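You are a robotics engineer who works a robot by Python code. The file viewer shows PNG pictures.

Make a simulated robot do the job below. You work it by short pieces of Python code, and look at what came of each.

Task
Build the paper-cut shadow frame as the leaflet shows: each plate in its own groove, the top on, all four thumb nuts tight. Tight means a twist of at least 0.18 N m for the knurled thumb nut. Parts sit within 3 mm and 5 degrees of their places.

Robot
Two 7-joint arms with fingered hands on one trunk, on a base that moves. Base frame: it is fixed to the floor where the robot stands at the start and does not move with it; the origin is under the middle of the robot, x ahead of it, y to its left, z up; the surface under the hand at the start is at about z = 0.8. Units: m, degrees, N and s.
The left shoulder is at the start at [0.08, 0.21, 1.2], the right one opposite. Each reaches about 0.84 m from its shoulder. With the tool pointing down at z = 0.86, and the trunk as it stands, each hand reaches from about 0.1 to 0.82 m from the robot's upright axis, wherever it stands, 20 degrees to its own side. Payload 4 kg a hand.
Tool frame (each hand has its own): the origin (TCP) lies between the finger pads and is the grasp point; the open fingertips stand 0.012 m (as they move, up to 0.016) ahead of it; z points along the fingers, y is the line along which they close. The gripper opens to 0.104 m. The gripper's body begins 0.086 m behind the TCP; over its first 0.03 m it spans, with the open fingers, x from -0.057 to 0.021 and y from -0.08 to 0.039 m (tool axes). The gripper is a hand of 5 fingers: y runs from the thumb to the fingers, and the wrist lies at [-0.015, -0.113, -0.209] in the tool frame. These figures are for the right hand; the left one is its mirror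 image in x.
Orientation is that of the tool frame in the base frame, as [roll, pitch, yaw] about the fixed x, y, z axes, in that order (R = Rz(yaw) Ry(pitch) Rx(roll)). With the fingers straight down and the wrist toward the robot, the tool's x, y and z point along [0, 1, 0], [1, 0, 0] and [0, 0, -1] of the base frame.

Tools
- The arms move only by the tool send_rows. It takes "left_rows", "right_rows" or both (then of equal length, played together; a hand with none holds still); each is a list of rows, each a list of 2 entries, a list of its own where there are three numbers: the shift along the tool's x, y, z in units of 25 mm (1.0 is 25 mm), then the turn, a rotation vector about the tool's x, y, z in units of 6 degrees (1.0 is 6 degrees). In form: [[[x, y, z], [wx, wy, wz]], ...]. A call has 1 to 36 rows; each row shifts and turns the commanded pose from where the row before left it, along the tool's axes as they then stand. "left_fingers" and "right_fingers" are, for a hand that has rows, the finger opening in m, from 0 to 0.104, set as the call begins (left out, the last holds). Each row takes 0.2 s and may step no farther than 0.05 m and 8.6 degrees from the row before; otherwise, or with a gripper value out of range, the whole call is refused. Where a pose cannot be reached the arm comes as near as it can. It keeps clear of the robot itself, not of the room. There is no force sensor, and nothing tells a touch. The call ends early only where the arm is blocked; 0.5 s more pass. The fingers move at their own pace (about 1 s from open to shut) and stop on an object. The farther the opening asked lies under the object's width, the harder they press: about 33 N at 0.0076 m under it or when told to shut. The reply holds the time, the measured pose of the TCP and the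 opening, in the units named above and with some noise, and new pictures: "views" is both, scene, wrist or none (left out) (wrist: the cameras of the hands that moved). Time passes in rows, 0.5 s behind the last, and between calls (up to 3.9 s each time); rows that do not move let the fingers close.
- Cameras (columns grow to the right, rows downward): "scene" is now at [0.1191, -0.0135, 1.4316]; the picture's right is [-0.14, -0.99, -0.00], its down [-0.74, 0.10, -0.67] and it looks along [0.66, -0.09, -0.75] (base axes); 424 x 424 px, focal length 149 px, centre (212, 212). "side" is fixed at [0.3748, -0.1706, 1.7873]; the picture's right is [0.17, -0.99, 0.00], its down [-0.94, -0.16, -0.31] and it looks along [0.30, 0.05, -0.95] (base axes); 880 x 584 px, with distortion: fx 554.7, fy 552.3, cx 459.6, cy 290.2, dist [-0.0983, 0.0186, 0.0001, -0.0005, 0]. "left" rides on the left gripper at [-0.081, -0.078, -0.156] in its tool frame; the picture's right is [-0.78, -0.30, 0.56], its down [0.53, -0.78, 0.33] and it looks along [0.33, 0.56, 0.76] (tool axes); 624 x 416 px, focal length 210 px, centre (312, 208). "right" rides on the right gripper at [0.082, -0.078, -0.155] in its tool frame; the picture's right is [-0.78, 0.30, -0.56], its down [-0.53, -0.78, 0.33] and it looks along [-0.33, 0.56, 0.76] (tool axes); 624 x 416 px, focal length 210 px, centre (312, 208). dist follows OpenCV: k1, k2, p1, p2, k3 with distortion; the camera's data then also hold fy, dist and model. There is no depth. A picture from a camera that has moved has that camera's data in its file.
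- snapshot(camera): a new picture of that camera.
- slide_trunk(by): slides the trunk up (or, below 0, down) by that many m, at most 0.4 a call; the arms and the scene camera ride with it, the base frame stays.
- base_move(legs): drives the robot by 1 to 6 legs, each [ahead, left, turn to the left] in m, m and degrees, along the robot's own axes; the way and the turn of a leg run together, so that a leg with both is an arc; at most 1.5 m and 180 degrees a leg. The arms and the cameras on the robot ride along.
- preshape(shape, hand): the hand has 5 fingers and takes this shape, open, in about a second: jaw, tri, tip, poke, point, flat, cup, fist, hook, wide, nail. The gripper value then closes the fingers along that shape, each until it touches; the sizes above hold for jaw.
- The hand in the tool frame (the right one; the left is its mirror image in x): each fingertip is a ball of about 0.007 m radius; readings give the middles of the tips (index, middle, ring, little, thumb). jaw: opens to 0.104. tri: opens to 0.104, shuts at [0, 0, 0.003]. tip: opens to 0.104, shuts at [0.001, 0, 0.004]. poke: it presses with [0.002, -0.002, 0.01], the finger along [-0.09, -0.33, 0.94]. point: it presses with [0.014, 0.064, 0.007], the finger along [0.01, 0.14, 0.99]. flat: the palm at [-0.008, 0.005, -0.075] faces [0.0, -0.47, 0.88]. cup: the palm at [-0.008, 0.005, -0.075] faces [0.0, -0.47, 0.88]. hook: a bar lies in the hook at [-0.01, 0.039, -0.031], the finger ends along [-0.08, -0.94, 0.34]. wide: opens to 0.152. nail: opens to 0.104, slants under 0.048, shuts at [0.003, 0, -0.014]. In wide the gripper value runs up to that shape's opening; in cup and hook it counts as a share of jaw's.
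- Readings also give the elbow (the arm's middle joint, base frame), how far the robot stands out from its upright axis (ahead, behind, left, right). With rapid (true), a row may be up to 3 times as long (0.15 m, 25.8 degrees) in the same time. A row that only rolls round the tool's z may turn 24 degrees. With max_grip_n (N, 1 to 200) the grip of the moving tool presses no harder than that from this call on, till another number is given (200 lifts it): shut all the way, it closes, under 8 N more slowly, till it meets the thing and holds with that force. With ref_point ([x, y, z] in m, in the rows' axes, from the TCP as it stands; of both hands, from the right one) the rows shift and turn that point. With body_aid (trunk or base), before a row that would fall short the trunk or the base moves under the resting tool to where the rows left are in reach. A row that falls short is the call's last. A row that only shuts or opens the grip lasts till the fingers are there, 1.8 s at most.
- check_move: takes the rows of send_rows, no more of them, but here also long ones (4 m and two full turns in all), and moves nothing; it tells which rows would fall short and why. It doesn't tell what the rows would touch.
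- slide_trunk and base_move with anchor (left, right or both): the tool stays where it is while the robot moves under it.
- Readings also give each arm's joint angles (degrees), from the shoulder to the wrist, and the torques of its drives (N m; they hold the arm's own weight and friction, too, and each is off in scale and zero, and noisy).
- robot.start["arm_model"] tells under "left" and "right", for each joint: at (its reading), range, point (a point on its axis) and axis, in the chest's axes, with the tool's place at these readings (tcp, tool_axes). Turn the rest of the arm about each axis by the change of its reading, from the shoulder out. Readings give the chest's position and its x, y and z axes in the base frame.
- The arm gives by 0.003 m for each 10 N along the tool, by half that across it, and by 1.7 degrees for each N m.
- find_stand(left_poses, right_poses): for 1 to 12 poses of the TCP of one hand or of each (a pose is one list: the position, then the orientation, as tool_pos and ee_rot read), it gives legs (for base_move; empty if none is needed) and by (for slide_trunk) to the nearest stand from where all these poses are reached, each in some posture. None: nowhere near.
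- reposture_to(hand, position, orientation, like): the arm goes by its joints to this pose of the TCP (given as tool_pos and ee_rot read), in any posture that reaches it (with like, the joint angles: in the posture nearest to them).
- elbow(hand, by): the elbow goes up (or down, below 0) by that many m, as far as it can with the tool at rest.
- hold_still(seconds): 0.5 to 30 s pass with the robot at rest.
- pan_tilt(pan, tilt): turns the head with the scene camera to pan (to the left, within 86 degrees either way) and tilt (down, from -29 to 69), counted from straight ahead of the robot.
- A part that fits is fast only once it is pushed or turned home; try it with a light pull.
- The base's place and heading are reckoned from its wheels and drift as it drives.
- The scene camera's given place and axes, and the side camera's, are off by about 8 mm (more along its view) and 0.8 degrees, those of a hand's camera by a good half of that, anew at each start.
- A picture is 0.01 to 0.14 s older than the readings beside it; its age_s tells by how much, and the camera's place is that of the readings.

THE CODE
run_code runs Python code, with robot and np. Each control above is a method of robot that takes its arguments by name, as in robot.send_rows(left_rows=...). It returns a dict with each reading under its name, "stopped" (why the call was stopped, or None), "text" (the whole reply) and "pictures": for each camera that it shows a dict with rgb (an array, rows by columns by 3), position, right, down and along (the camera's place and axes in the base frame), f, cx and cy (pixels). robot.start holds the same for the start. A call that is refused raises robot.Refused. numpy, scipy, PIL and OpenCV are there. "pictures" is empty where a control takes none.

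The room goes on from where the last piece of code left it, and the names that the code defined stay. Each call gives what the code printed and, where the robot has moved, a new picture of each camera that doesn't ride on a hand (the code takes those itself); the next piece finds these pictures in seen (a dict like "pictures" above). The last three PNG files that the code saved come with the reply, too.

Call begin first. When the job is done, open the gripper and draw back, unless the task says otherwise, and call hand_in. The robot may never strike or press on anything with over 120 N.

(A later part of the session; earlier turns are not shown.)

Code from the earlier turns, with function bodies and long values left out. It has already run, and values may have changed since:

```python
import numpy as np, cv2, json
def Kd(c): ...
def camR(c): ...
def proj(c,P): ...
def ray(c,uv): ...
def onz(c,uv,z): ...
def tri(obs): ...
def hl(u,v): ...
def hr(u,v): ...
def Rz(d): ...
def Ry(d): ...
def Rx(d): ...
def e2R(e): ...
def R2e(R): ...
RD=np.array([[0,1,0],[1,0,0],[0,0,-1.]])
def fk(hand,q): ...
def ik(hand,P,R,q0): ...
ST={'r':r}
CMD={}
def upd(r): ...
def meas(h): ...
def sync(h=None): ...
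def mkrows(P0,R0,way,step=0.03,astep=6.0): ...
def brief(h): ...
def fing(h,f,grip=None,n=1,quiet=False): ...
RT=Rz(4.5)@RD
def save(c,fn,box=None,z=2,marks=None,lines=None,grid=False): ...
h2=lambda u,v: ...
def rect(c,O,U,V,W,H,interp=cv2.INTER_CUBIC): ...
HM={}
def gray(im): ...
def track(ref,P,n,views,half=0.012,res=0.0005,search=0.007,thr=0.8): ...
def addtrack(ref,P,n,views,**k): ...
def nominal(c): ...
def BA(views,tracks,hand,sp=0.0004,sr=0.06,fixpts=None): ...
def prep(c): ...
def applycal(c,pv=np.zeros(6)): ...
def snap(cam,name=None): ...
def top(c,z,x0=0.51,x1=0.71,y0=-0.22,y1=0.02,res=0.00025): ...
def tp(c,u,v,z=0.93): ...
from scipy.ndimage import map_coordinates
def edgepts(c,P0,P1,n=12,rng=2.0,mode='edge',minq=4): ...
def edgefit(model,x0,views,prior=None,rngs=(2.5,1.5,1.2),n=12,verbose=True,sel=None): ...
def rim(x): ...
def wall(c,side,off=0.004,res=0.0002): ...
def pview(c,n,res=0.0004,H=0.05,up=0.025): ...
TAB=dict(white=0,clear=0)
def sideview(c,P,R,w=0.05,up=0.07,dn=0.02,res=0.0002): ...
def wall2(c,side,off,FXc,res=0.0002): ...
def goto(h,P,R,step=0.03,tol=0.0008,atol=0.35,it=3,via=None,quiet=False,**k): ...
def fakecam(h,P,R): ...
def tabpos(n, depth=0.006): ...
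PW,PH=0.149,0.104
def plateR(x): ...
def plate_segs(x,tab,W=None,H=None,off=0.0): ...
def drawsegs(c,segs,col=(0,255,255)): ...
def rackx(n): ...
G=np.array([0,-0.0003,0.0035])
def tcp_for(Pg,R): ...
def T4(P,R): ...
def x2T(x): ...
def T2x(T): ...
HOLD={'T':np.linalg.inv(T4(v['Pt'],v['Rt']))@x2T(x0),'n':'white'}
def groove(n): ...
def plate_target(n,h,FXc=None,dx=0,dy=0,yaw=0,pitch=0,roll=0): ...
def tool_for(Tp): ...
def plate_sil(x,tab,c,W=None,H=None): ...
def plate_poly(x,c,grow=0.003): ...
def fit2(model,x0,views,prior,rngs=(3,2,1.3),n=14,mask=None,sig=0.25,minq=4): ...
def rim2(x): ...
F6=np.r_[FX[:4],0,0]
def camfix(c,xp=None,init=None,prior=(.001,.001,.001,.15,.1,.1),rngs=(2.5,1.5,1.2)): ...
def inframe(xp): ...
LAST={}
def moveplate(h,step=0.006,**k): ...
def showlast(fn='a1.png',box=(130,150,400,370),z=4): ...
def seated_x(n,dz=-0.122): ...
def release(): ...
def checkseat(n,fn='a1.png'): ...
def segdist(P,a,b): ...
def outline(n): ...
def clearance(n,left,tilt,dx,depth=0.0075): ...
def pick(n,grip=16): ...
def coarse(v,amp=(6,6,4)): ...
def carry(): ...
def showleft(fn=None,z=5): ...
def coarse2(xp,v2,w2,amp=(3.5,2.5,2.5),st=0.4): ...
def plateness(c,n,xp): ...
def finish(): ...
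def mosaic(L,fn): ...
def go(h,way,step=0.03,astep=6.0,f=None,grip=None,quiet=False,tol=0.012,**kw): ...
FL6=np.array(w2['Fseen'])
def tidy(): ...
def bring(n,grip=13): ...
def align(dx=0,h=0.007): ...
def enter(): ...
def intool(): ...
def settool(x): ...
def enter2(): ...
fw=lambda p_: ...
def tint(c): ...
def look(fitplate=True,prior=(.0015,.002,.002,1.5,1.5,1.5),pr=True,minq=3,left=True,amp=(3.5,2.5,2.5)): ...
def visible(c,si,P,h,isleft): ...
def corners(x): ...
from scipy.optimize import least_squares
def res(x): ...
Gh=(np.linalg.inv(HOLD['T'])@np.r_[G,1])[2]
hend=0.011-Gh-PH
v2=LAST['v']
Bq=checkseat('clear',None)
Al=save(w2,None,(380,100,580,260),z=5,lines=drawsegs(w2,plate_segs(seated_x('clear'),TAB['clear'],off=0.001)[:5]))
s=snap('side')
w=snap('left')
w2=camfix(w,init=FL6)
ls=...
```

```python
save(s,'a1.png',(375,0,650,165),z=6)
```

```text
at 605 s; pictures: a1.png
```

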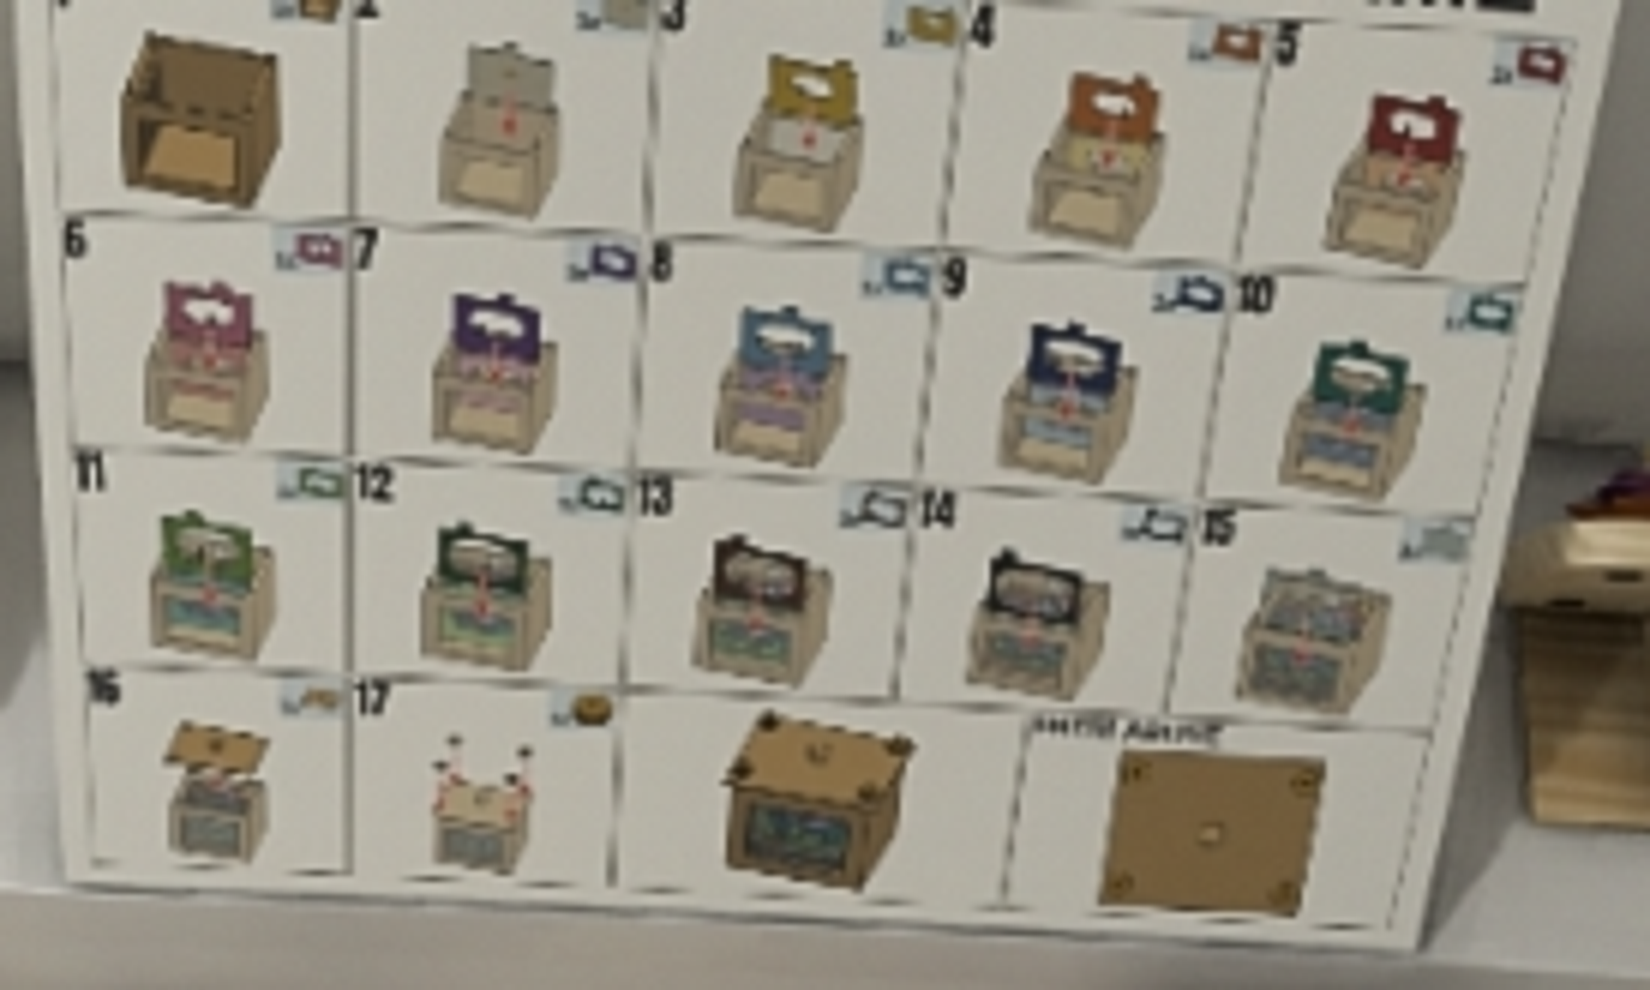

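```python
sync('left');P,R=CMD['left'];go('left',[(P+np.array([0,0.05,0.0]),R)])
print(brief('right'))
Vs=[]
for i,p in enumerate([(0.78,-0.26,1.02),(0.86,-0.24,0.96),(0.88,-0.17,0.93)]):
    go('right',[(p,RT)],f=0.06);Vs.append(snap('right','lid%d'%i))
mosaic([save(v,None,(60,40,460,380),z=2) for v in Vs],'x.png')
```

```text
left t=606.1 P=[0.6987 0.0953 1.0084] e=[137.8, -0.1, 10.1] err(mm)=[2.2 0.1 1.4] [0. 0. 0.] w=0.0285 q=[27.7, 47.2, -50.0, 29.4, 117.6, -84.5, -110.8] chest z=1.3962
right t=606.1 P=[ 0.6594 -0.2709  1.0598] e=[175.5, -0.1, 95.3] err(mm)=[ 0.  -0.1  0. ] [0. 0. 0.] w=0.0123 q=[78.1, 40.6, -89.4, 109.7, 25.4, -67.0, 25.2] chest z=1.3962
right t=608.2 P=[ 0.7811 -0.2593  1.0169] e=[-179.9, -0.1, 94.0] err(mm)=[ 1.1  0.7 -3.1] [ 0.1  0.1 -0.5] w=0.0588 q=[48.1, 51.0, -74.8, 76.2, 33.2, -58.7, 26.1] chest z=1.3953
right t=610.1 P=[ 0.8634 -0.2406  0.9574] e=[-179.9, 0.0, 94.0] err(mm)=[ 3.4 -0.6 -2.6] [-0.   0.1 -0.5] w=0.0588 q=[27.2, 55.8, -68.3, 42.1, 40.1, -41.9, 19.2] chest z=1.3953
right t=611.8 P=[ 0.8817 -0.1701  0.9309] e=[-179.9, 0.0, 94.0] err(mm)=[ 1.7 -0.1  0.9] [-0.   0.1 -0.5] w=0.0588 q=[10.5, 58.6, -67.2, 24.5, 41.7, -34.9, 23.6] chest z=1.395
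at 612 s; pictures: scene, side, x.png
```

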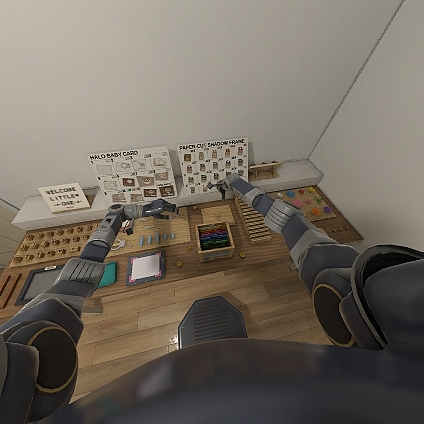

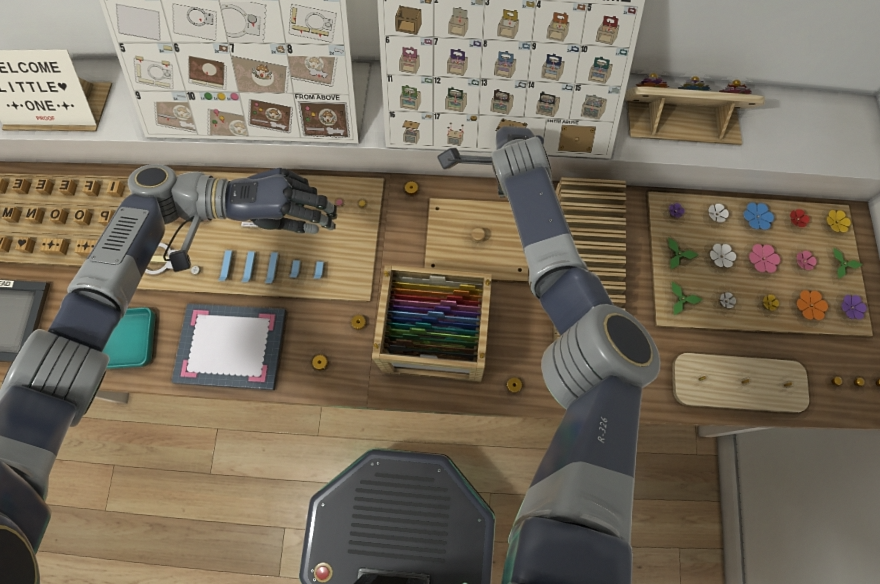

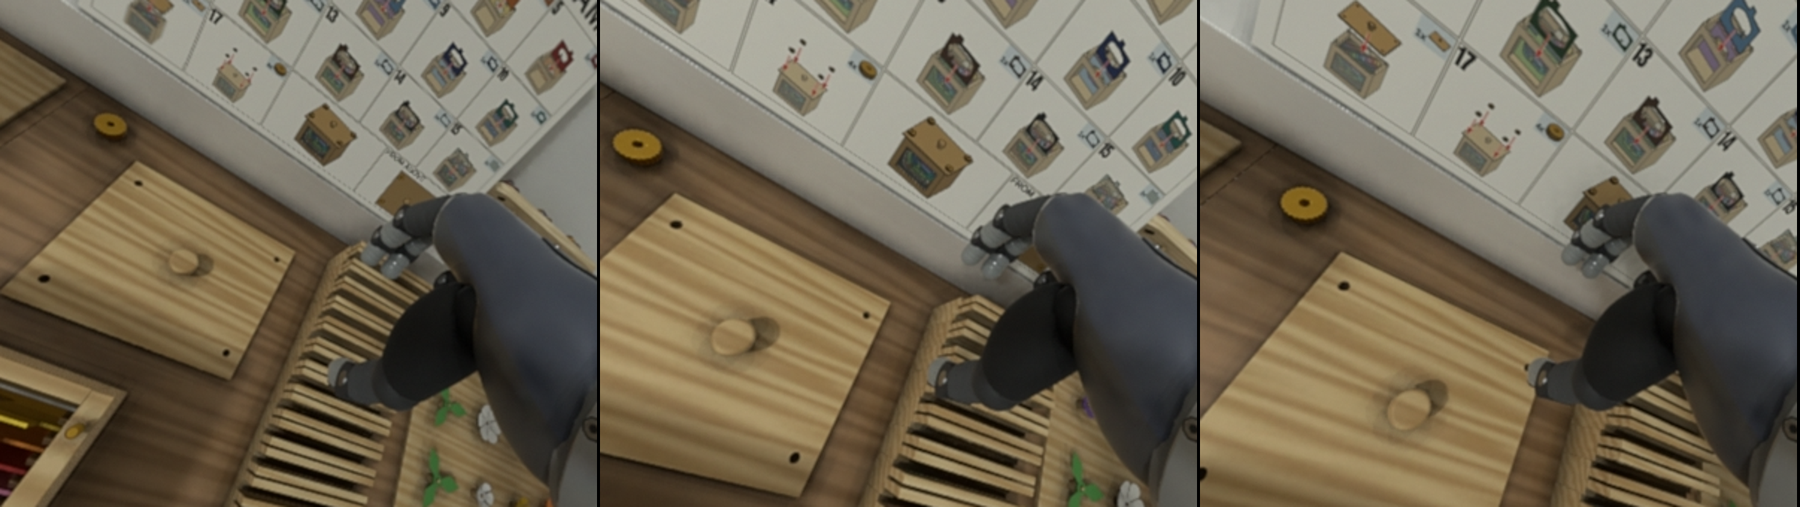

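```python
go('right',[((0.80,-0.2,0.99),RT),((0.72,-0.25,1.02),RT)]);Vs.append(snap('right','lid3'))
w=snap('left','lidL')
def topv(c,C,z,w=0.12,res=0.0004,yaw=0):
    R=Rz(yaw);n=int(2*w/res);O=np.array([C[0],C[1],z])+R@np.array([w,w,0])
    return rect(c,O,R@np.array([0,-res,0]),R@np.array([-res,0,0]),n,n).copy()
LC=np.array([0.8035,-0.1387,0.806])
mosaic([topv(v,LC,0.806,yaw=6.5) for v in (Vs[0],Vs[1],Vs[3])],'a1.png')
save(w,'a2.png',z=2.5)
```

```text
right t=614.0 P=[ 0.7207 -0.2518  1.0199] e=[-179.9, -0.1, 94.0] err(mm)=[ 0.7 -1.8 -0.1] [ 0.1  0.1 -0.5] w=0.0588 q=[58.7, 45.6, -81.9, 91.1, 27.7, -63.6, 30.0] chest z=1.3947
at 614 s; pictures: scene, side, a1.png, a2.png
```

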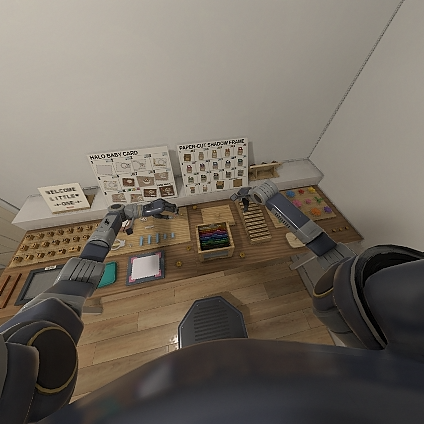

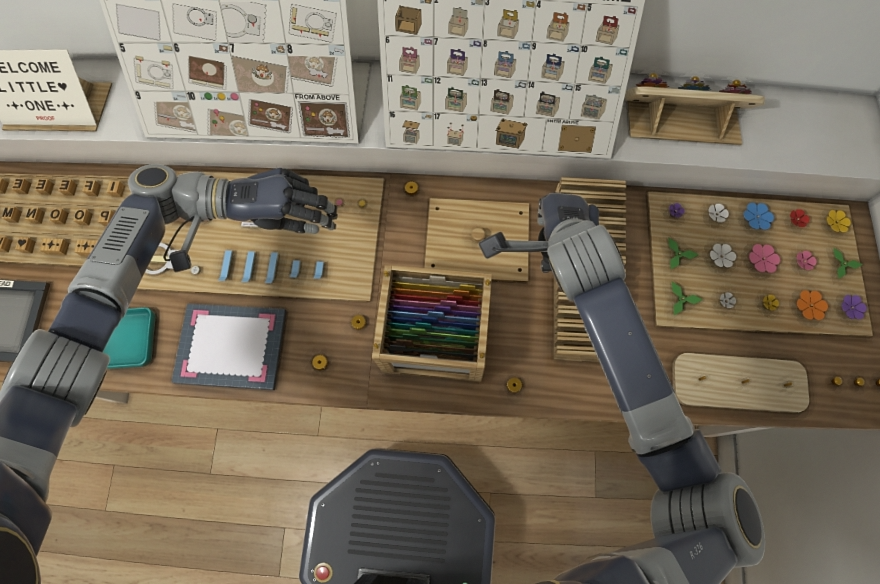

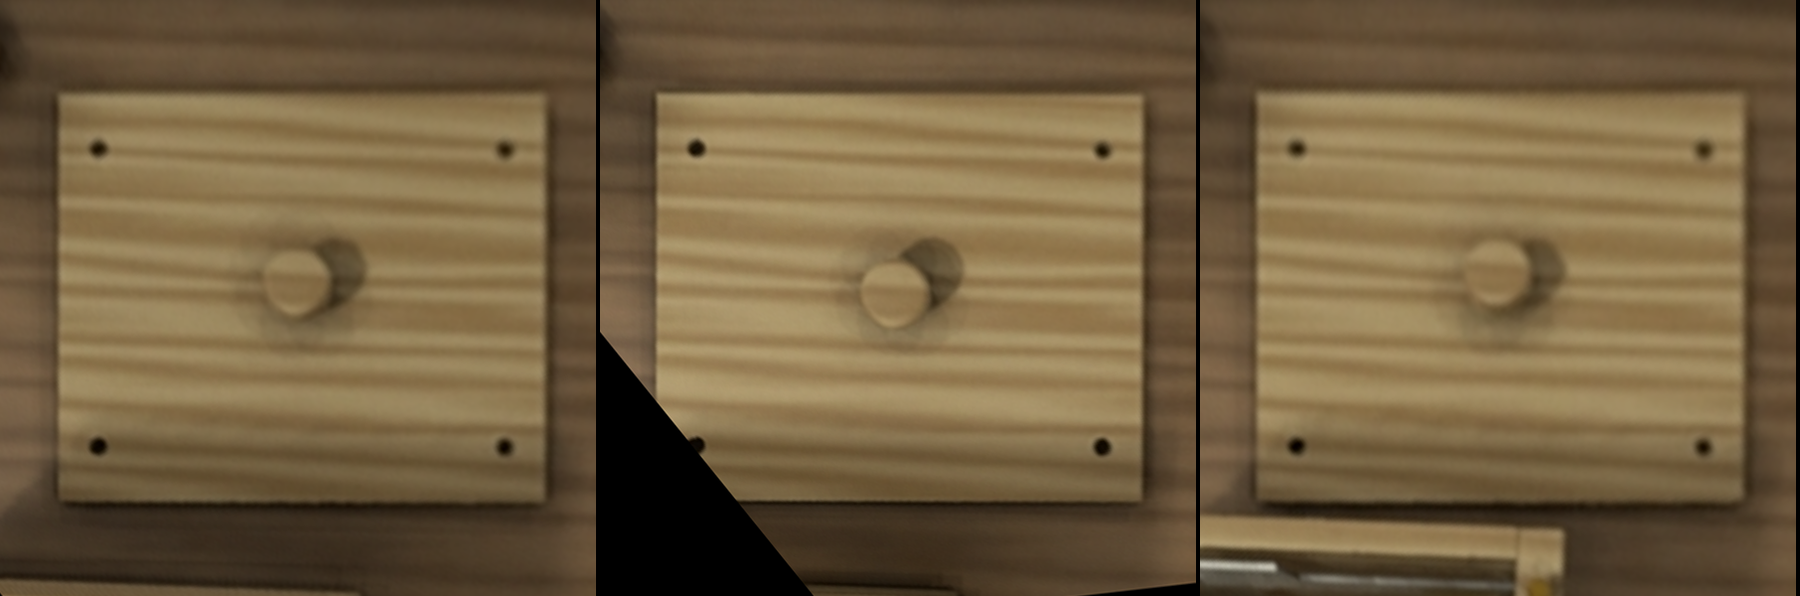

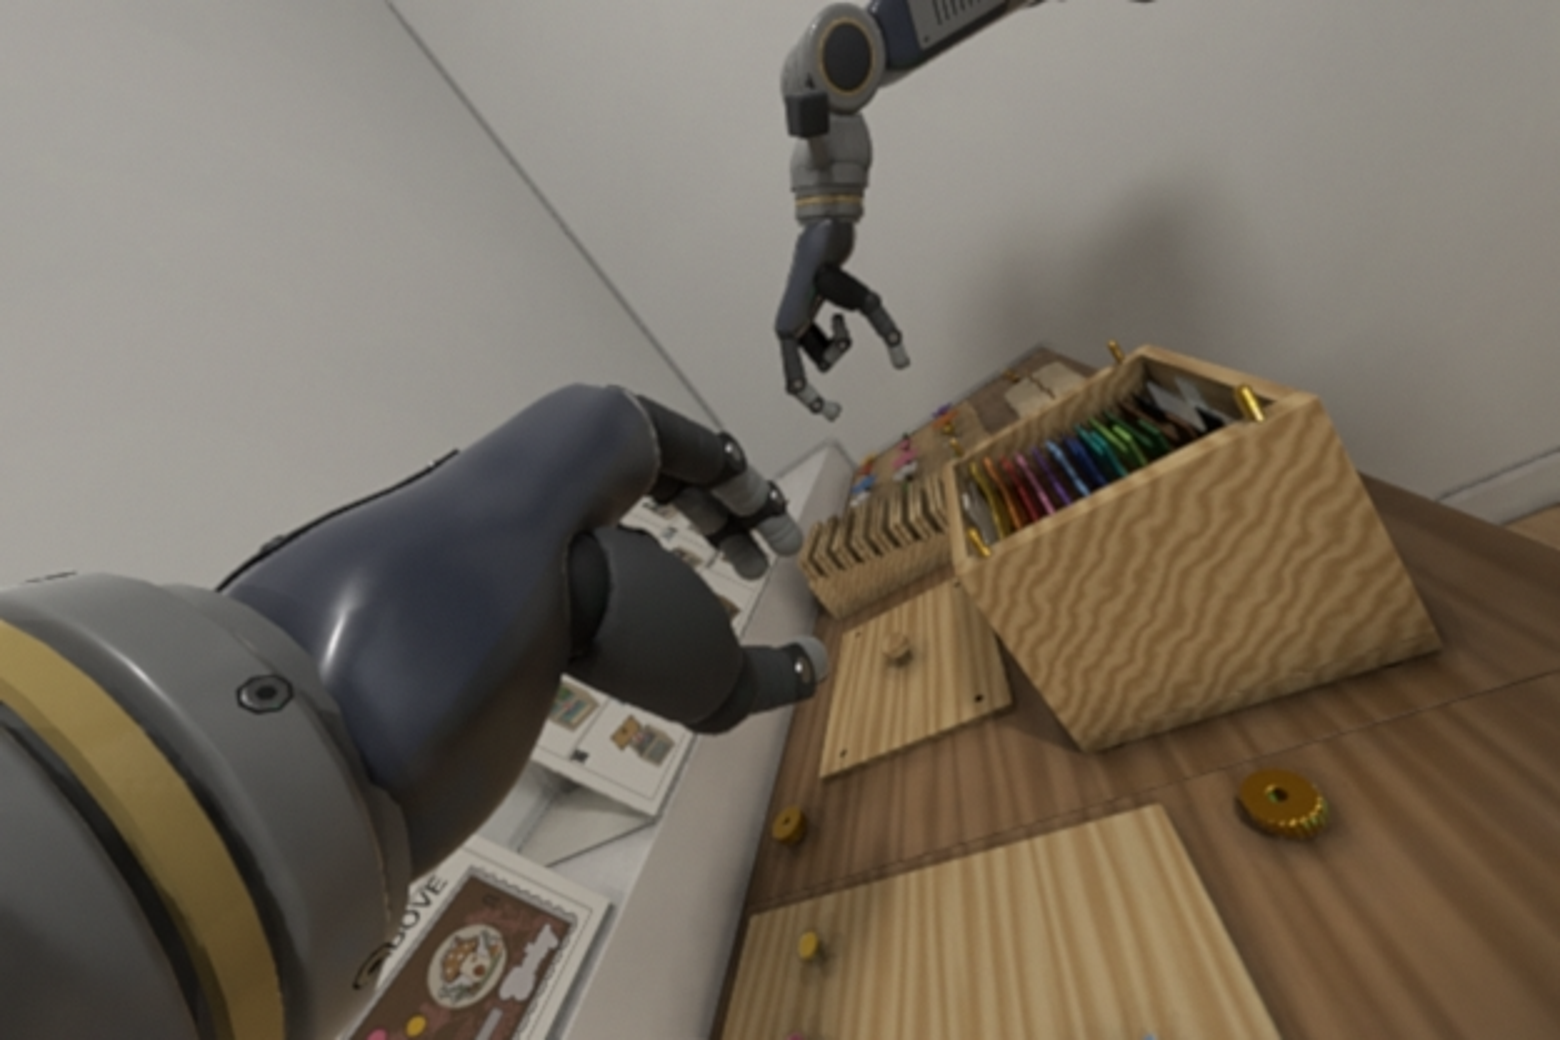

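```python
LA,LB=0.082,0.098
def lidR(x): return Rz(x[3])@Ry(x[4])@Rx(x[5])
def lid_segs(x,c=None,A=None,B=None):
    A=A or LA;B=B or LB;R=lidR(x);C=np.array(x[:3]);f=lambda u,v:C+R@np.array([u,v,0]);k=0.93
    return [(f(A,-B*k),f(A,B*k)),(f(-A,-B*k),f(-A,B*k)),(f(-A*k,B),f(A*k,B)),(f(-A*k,-B),f(A*k,-B))]
HOLES=np.array([[0.06,0.082,0],[0.06,-0.082,0],[-0.06,0.082,0],[-0.06,-0.082,0]])
def circfit(c,C,R,r,rng=0.002,n=36,dark=True,fixr=False):
    """edge points of a circle in plane (C,R), returns centre offset, radius"""
    res=0.0001;w=r+rng+0.001;N=int(2*w/res);A=rect(c,C+R@np.array([-w,-w,0]),R[:,0]*res,R[:,1]*res,N,N).astype(np.float32)
    A=cv2.GaussianBlur(A,(0,0),1.5);ctr=np.zeros(2)
    for it in range(3):
        pts=[];ws=[]
        for a in np.arange(n)*2*np.pi/n:
            d=np.array([np.cos(a),np.sin(a)]);rs=np.arange(max(r-rng,0.0005),r+rng,res/2)
            P=(ctr+rs[:,None]*d+w)/res-0.5;pr=np.stack([map_coordinates(A[...,k],[P[:,1],P[:,0]],order=1,mode='nearest') for k in range(3)],1)
            g=pr[8:]-pr[:-8];g=g.sum(1) if dark is True else (-g.sum(1) if dark is False else np.linalg.norm(g,axis=1));j=g.argmax()
            if 0<j<len(g)-1: pts.append(ctr+rs[j+4]*d);ws.append(g[j])
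        pts=np.array(pts)
        if len(pts)<8: return None
        s=least_squares(lambda p:(np.linalg.norm(pts-p[:2],axis=1)-(r if fixr else p[2]))/0.0002,np.r_[ctr,r],loss='cauchy',x_scale=0.001);ctr=s.x[:2]
    return C+R@np.r_[ctr,0],s.x[2],np.median(abs(s.fun))*0.2,len(pts)
xl=np.array([0.8035,-0.1395,0.806,6.3,0,0])
obsH=[]
for v in Vs:
    for i,h in enumerate(HOLES):
        P=xl[:3]+lidR(xl)@h;uv=proj(v,P)[0]
        if uv.min()<8 or uv[0]>616 or uv[1]>408 or HM['right'][int(uv[1]),int(uv[0])]==0: continue
        o=circfit(v,P,lidR(xl),0.0035)
        if o: print(i,o[0].round(4),round(o[1]*2000,2),round(o[2],2),o[3]);obsH.append((v,i,proj(v,o[0])[0]))
s_=least_squares(lambda x:np.concatenate([proj(v,x[:3]+lidR(x)@HOLES[i])[0]-uv for v,i,uv in obsH]+[x[4:]*10]),xl,loss='soft_l1',f_scale=0.3,x_scale=[.001]*3+[1]*3);xl=s_.x;print(xl.round(4),s_.fun.round(1))
x7,inf=fit2(lambda x,c:lid_segs(xl,c,x[0],x[1]),[LA,LB],Vs,[.003,.003]);print(x7,inf['inl'],inf['n'])
for h in (0.016,0.018,0.02,0.022,0.024):
    print(h,[ (lambda o:(((o[0]-xl[:3])[:2]*1000).round(1).tolist(),round(o[1]*2000,1)))(circfit(v,xl[:3]+[0,0,h],lidR(xl),0.0127,rng=0.003,dark=False)) for v in Vs])
```

```text
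0 [ 0.854  -0.0522  0.806 ] 6.01 0.23 36
1 [ 0.872  -0.2142  0.806 ] 5.87 0.19 30
2 [ 0.735  -0.0656  0.806 ] 6.84 0.13 36
3 [ 0.7533 -0.228   0.806 ] 6.01 0.13 36
0 [ 0.854  -0.0515  0.806 ] 6.55 0.14 36
1 [ 0.8719 -0.2139  0.806 ] 5.89 0.1 36
3 [ 0.7531 -0.2272  0.806 ] 6.54 0.19 36
0 [ 0.854 -0.051  0.806] 6.45 0.21 36
1 [ 0.8725 -0.2138  0.806 ] 6.11 0.09 23
2 [ 0.7346 -0.0642  0.806 ] 7.27 0.07 36
3 [ 0.7528 -0.2274  0.806 ] 6.74 0.14 36
0 [ 0.8538 -0.0512  0.806 ] 6.0 0.21 36
1 [ 0.8721 -0.2144  0.806 ] 6.56 0.14 36
2 [ 0.7349 -0.065   0.806 ] 6.19 0.2 36
3 [ 0.7537 -0.2273  0.806 ] 5.39 0.09 31
[ 0.8035 -0.1394  0.8056  6.4017  0.0023 -0.0004] [-0.6 -0.3  0.  -0.1 -1.  -0.2 -0.4  0.1 -0.2 -0.   0.2 -0.1  0.2  0.2  0.1  0.2  0.1  0.3  0.8 -0.   0.1 -0.3  0.1  0.1 -0.1 -0.  -0.3  0.  -0.2  0.5  0.
 -0. ]
[0.0822 0.0981] 155 209
0.016 [([2.0, -0.1], np.float64(25.0)), ([0.4, 0.8], np.float64(25.2)), ([-0.2, -0.4], np.float64(25.1)), ([2.8, 0.2], np.float64(25.1))]
0.018 [([1.3, -0.5], np.float64(25.0)), ([0.3, 0.5], np.float64(25.0)), ([0.0, 0.1], np.float64(25.5)), ([1.9, 0.1], np.float64(25.0))]
0.02 [([0.8, -0.7], np.float64(24.8)), ([0.1, 0.3], np.float64(24.8)), ([0.0, 0.0], np.float64(25.1)), ([1.0, -0.4], np.float64(24.6))]
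0.022 [([0.2, -0.9], np.float64(24.6)), ([-0.0, 0.2], np.float64(24.6)), ([-0.1, 0.5], np.float64(24.9)), ([0.0, -0.5], np.float64(24.6))]
0.024 [([-0.4, -1.2], np.float64(24.5)), ([-0.2, -0.0], np.float64(24.5)), ([-0.1, 0.8], np.float64(24.6)), ([-0.7, -0.4], np.float64(24.7))]
at 614 s; pictures: none, as the robot has not moved
```

```python
def lidfit(v,x0,prior=(.003,.003,.003,1.5,1.5,1.5),extra=None,pr=True,rngs=(3,2,1.3)):
    x,inf=fit2(lambda x,c:lid_segs(x),x0,[v]+(extra or []),np.array(prior),rngs=rngs,n=20)
    if pr: print('lid',np.round(x,4),inf['inl'],inf['n'],'sd',(inf['sd']*[1000,1000,1000,1,1,1]).round(2))
    return x,inf
def circ(c,C,R,r,col=(0,255,255),n=24):
    a=np.linspace(0,2*np.pi,n+1);P=C+(R@np.c_[r*np.cos(a),r*np.sin(a),0*a].T).T;uv=proj(c,P);return [(uv[i],uv[i+1],col) for i in range(n)]
def lidlines(c,x):
    R=lidR(x);ls=drawsegs(c,lid_segs(x))
    for h in HOLES: ls+=circ(c,x[:3]+R@h,R,0.0035)
    return ls+circ(c,x[:3]+R@np.array([0,0,0.022]),R,0.0123)
RL=Rz(6.4)@RD
go('right',[((0.8025,-0.1394,0.98),RL)],f=0.05,quiet=True)
goto('right',(0.8025,-0.1394,0.87),RL,step=0.02)
v=snap('right');x1,inf=lidfit(v,xl,prior=(.003,.003,.001,1,.2,.2))
print('knob in tool',v['Rt'].T@(x1[:3]-v['Pt']),v['tips'])
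save(v,'a1.png',(60,60,500,416),z=3,lines=lidlines(v,x1))
```

```text
2 right t=620.2 P=[ 0.8024 -0.138   0.8696] e=[180.0, -0.3, 96.4] err(mm)=[-0.1  1.4 -0.4] [0.3 0.  0. ] w=0.0497 q=[17.8, 46.1, -73.3, 41.6, 23.7, -35.3, 40.1] chest z=1.3944
lid [ 0.8031 -0.1396  0.8062  6.4308 -0.07    0.0453] 57 58 sd [0.07 0.09 0.22 0.06 0.16 0.16]
knob in tool [-0.0022  0.0004  0.0635] [[ 0.0085  0.0318  0.0032]
 [-0.0084  0.0323  0.0041]
 [-0.025  -0.0072 -0.0551]
 [-0.0368 -0.0075 -0.0617]
 [ 0.0004 -0.0332  0.0033]]
at 620 s; pictures: scene, side, a1.png
```

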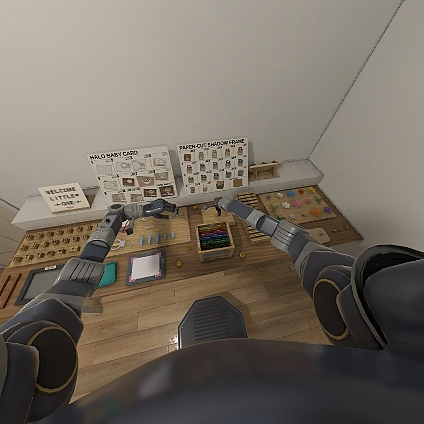

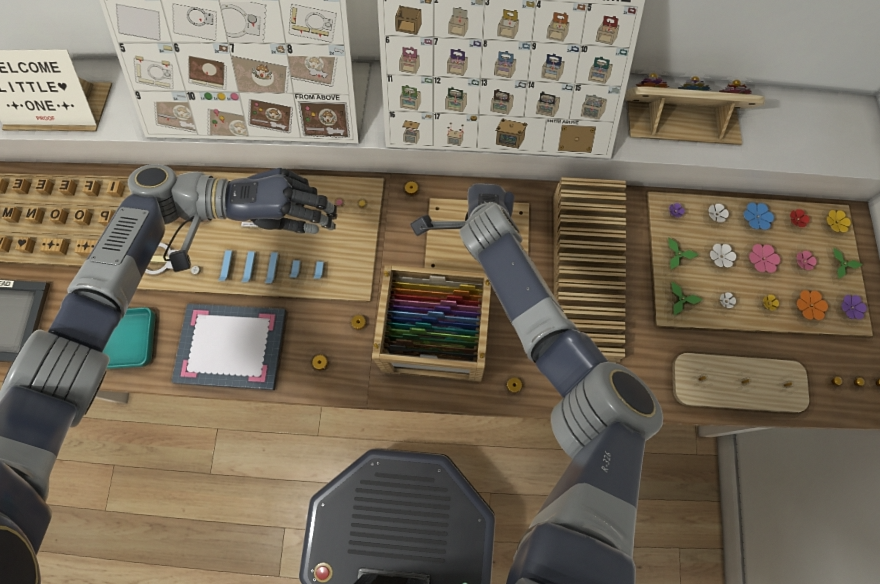

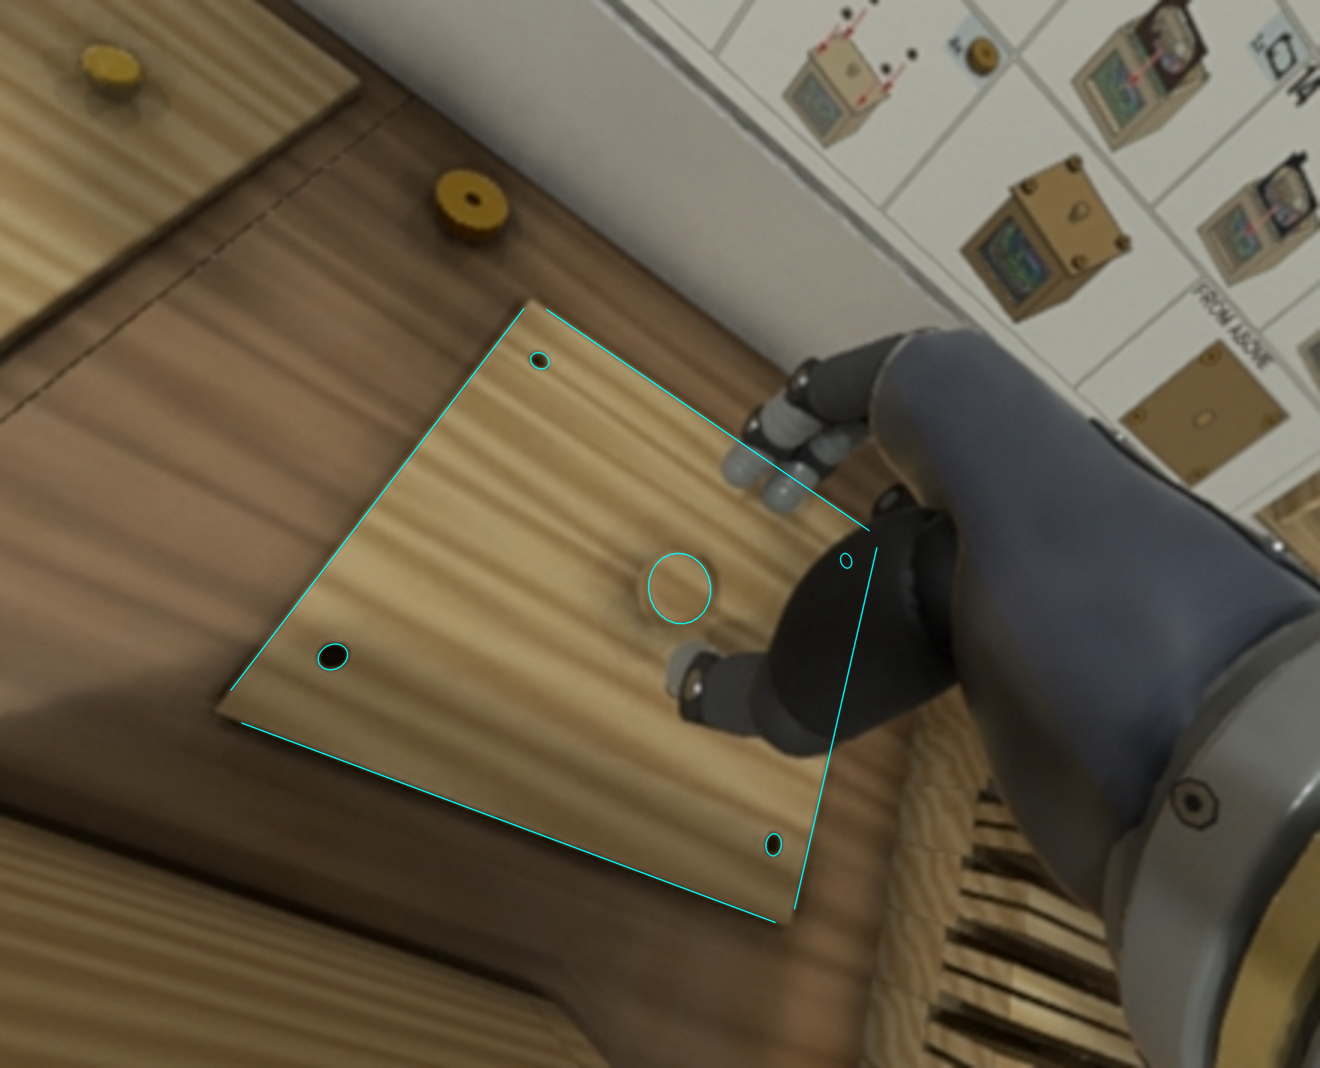

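```python
Pg=np.array([x1[0]-0.0005,x1[1],0.8225])
goto('right',Pg+[0,0,0.012],RL,step=0.012,it=1)
for k in range(3):
    v=snap('right');x1,inf=lidfit(v,x1,prior=(.003,.003,.001,1,.2,.2))
    e=v['Rt'].T@(x1[:3]-v['Pt']);print('knob in tool',e.round(4))
    d=v['Rt']@(e-[0,0.0005,0.0165])
    if np.linalg.norm(d)<0.0009: break
    P,R=CMD['right'];go('right',[(P+d,R)],step=0.005,quiet=True)
w=snap('left')
mosaic([save(v,None,(160,120,420,380),z=3.5,lines=lidlines(v,x1)),save(w,None,(290,150,430,320),z=5)],'x.png')
```

```text
0 right t=621.6 P=[ 0.8026 -0.1396  0.8327] e=[-179.9, -0.2, 96.5] err(mm)=[ 0.  -0.  -1.8] [0.2 0.1 0.1] w=0.0497 q=[11.9, 45.5, -71.7, 30.5, 25.2, -27.6, 39.3] chest z=1.3943
lid [ 0.8027 -0.1394  0.8055  6.3858 -0.0639  0.0308] 59 59 sd [0.07 0.08 0.17 0.06 0.15 0.14]
knob in tool [-0.0005  0.0007  0.0269]
lid [ 0.8034 -0.1389  0.8055  6.3981 -0.074   0.0353] 59 59 sd [0.06 0.08 0.16 0.05 0.15 0.14]
knob in tool [-0.0009 -0.0006  0.0175]
lid [ 0.8041 -0.1394  0.8058  6.414  -0.0632  0.015 ] 59 59 sd [0.06 0.08 0.16 0.05 0.15 0.14]
knob in tool [ 0.0005 -0.      0.0163]
at 623 s; pictures: scene, side, x.png
```

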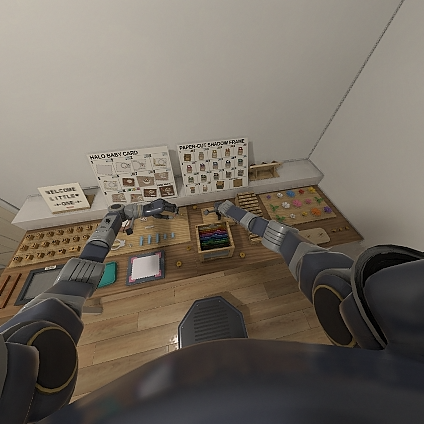

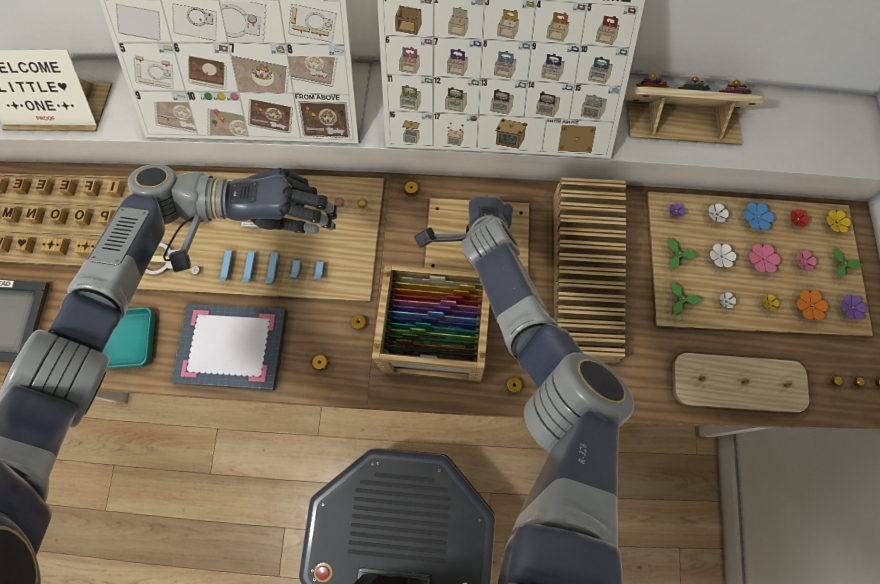

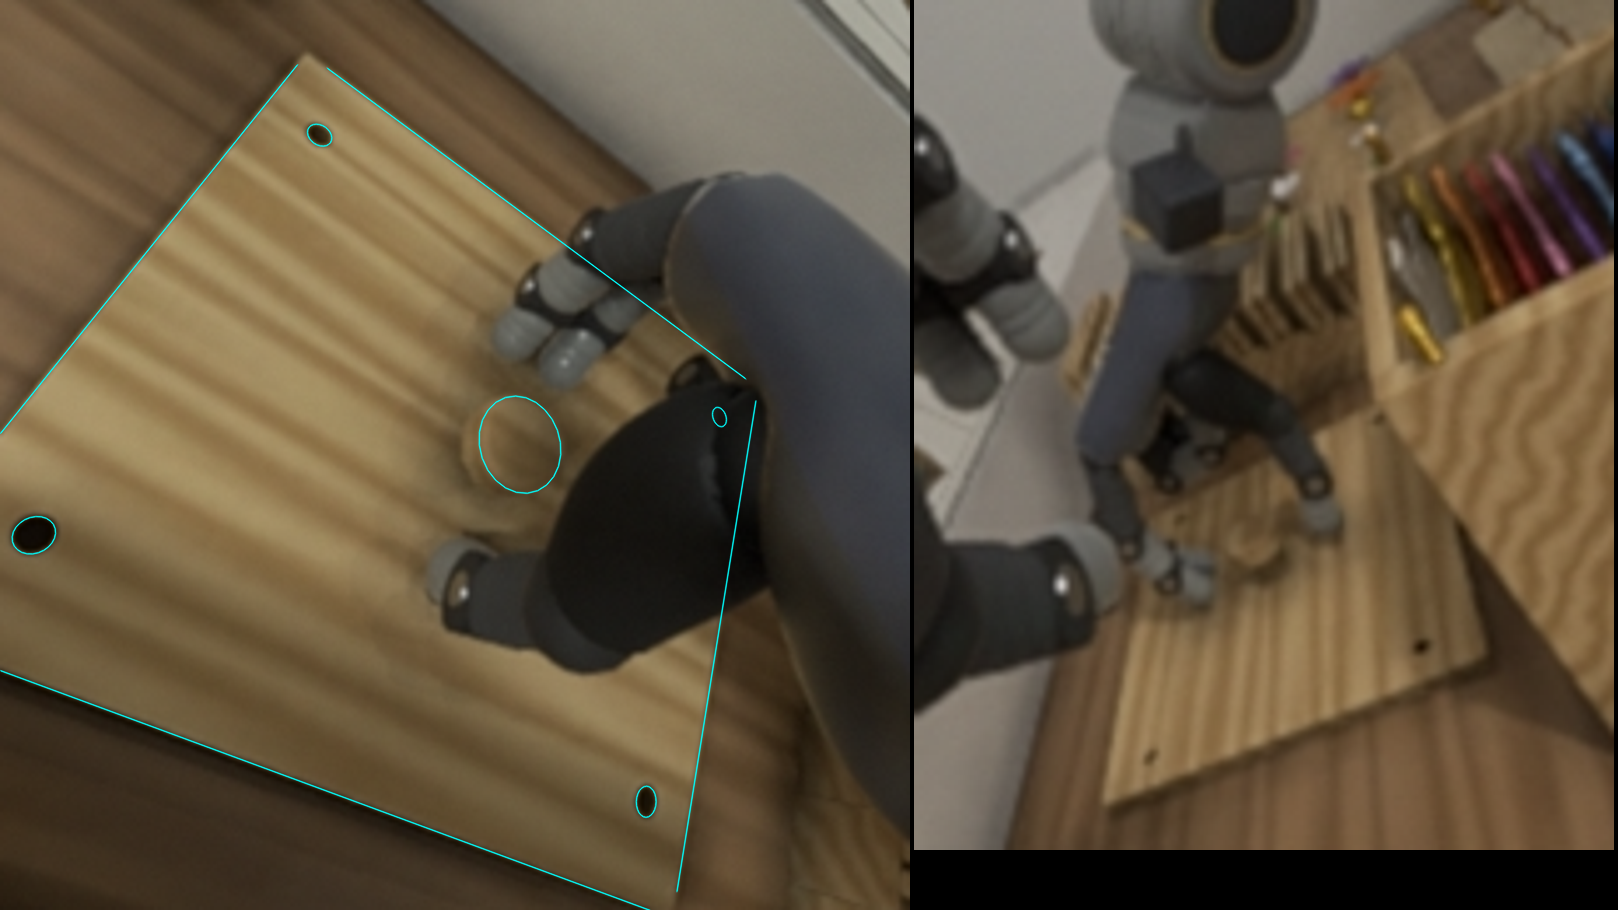

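```python
fing('right',0.0,grip=15,n=2)
v=snap('right');x1,inf=lidfit(v,x1,prior=(.003,.003,.002,2,2,2));LT=np.linalg.inv(T4(v['Pt'],v['Rt']))@x2T(x1);print(T2x(LT).round(4))
P,R=CMD['right'];go('right',[(P+[0,0,0.02],R)],step=0.006)
v=snap('right');x1,inf=lidfit(v,T2x(T4(v['Pt'],v['Rt'])@LT),prior=(.003,.003,.003,3,3,3),rngs=(5,3,2,1.3));LT=np.linalg.inv(T4(v['Pt'],v['Rt']))@x2T(x1);print(T2x(LT).round(4),ST['r']['right_fingertips'])
w=snap('left')
mosaic([save(v,None,(110,100,450,416),z=3,lines=lidlines(v,x1)),save(w,None,(290,150,430,320),z=5,lines=lidlines(w,x1))],'x.png')
```

```text
right t=625.7 P=[ 0.8024 -0.1407  0.8229] e=[-179.9, -0.2, 96.4] err(mm)=[ 0.5  0.4 -0.2] [0.2 0.1 0. ] w=0.0157 q=[9.9, 45.5, -71.1, 26.7, 26.3, -25.0, 38.6] chest z=1.3943 [[0.0073, 0.0132, 0.004], [-0.0089, 0.0122, 0.0027], [-0.0249, -0.0071, -0.0633], [-0.0356, -0.0071, -0.0691], [0.0012, -0.0138, 0.0019]]
lid [ 0.804  -0.1414  0.8066  7.9378 -2.2653  0.9509] 45 54 sd [0.13 0.12 0.39 0.06 0.66 0.56]
[  -0.0007    0.0011    0.0165   88.4855    2.2869 -179.2229]
right t=627.0 P=[ 0.8018 -0.1403  0.8427] e=[-179.9, -0.2, 96.4] err(mm)=[-0.1  0.8 -0.4] [0.2 0.1 0. ] w=0.0154 q=[14.2, 45.7, -73.5, 34.1, 24.9, -29.6, 40.4] chest z=1.3956
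lid [ 0.804  -0.1408  0.828   8.5663 -1.5054 -0.2479] 51 54 sd [0.12 0.12 0.44 0.06 0.57 0.41]
[ -0.0008   0.0015   0.0144  87.8      1.5549 179.4927] [[0.0073, 0.0132, 0.004], [-0.0089, 0.0122, 0.0027], [-0.0242, -0.0047, -0.0652], [-0.0377, -0.0047, -0.0701], [0.0004, -0.014, 0.0014]]
at 627 s; pictures: scene, side, x.png
```

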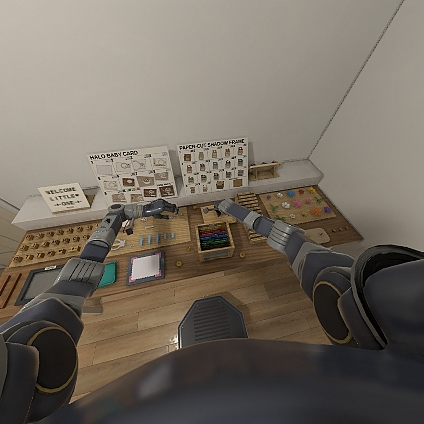

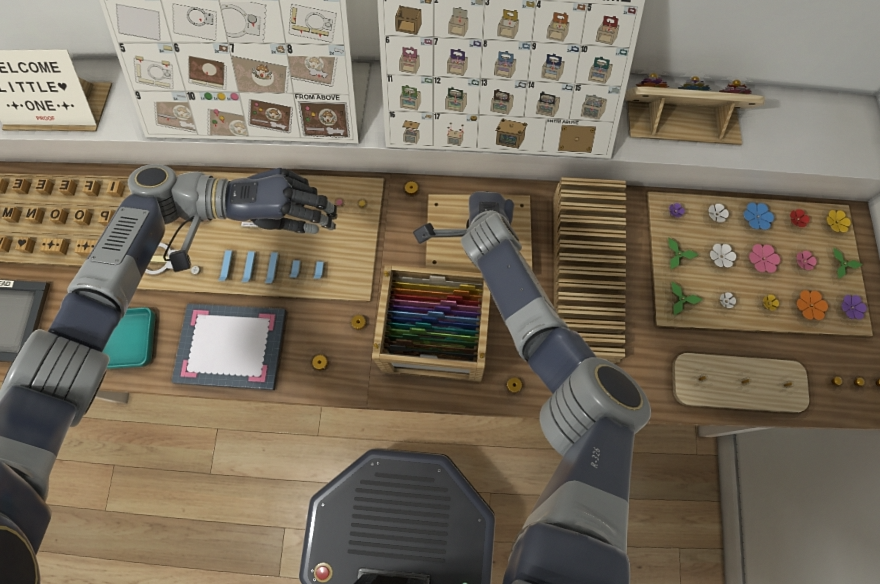

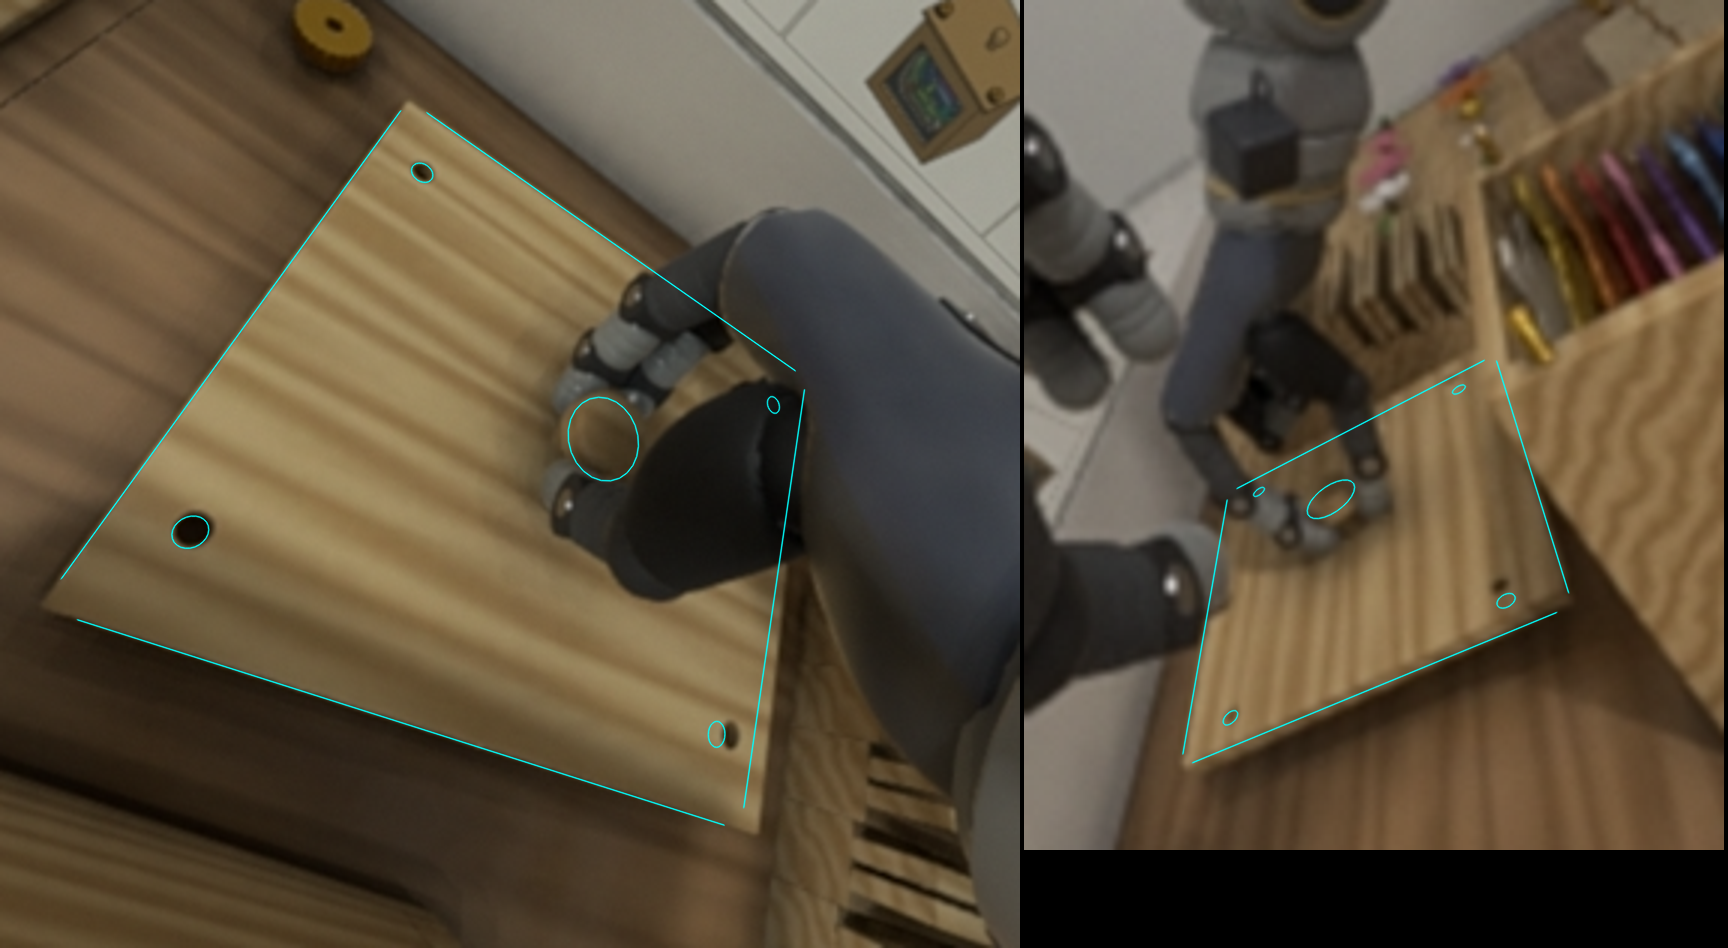

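```python
def lidfit2(v,x0,w=None,holes=None,prior=(.004,.004,.004,4,4,4),pr=True,mask=None):
    x=np.array(x0,float)
    if holes is not None:
        x=least_squares(lambda x:np.concatenate([proj(c,x[:3]+lidR(x)@HOLES[i])[0]-uv for c,i,uv in holes]+[(x-x0)/np.array(prior)*0.3]),x,x_scale=np.array(prior)).x
    x,inf=fit2(lambda x,c:lid_segs(x),x,[v]+([w] if w is not None else []),np.array(prior),rngs=(3,2,1.3),n=24,mask=mask)
    if pr: print('lid',np.round(x,4),inf['inl'],inf['n'],'sd',(inf['sd']*[1000,1000,1000,1,1,1]).round(2))
    return x,inf
x2,inf=lidfit2(v,x1,holes=[(v,0,(250.7,157.3)),(v,2,(174,277)),(v,3,(353.3,345))])
LT=np.linalg.inv(T4(v['Pt'],v['Rt']))@x2T(x2);print(T2x(LT).round(4))
mosaic([save(v,None,(110,100,450,416),z=3,lines=lidlines(v,x2)),save(w,None,(290,150,430,320),z=5,lines=lidlines(w,x2))],'x.png')
save(w,'a2.png',(320,215,400,285),z=12)
```

```text
lid [ 0.8044 -0.141   0.8313  8.64    0.8019 -0.5919] 72 72 sd [0.07 0.09 0.22 0.05 0.31 0.29]
[ -0.001    0.0018   0.0111  87.7368  -0.7526 179.1487]
at 627 s; pictures: x.png, a2.png
```

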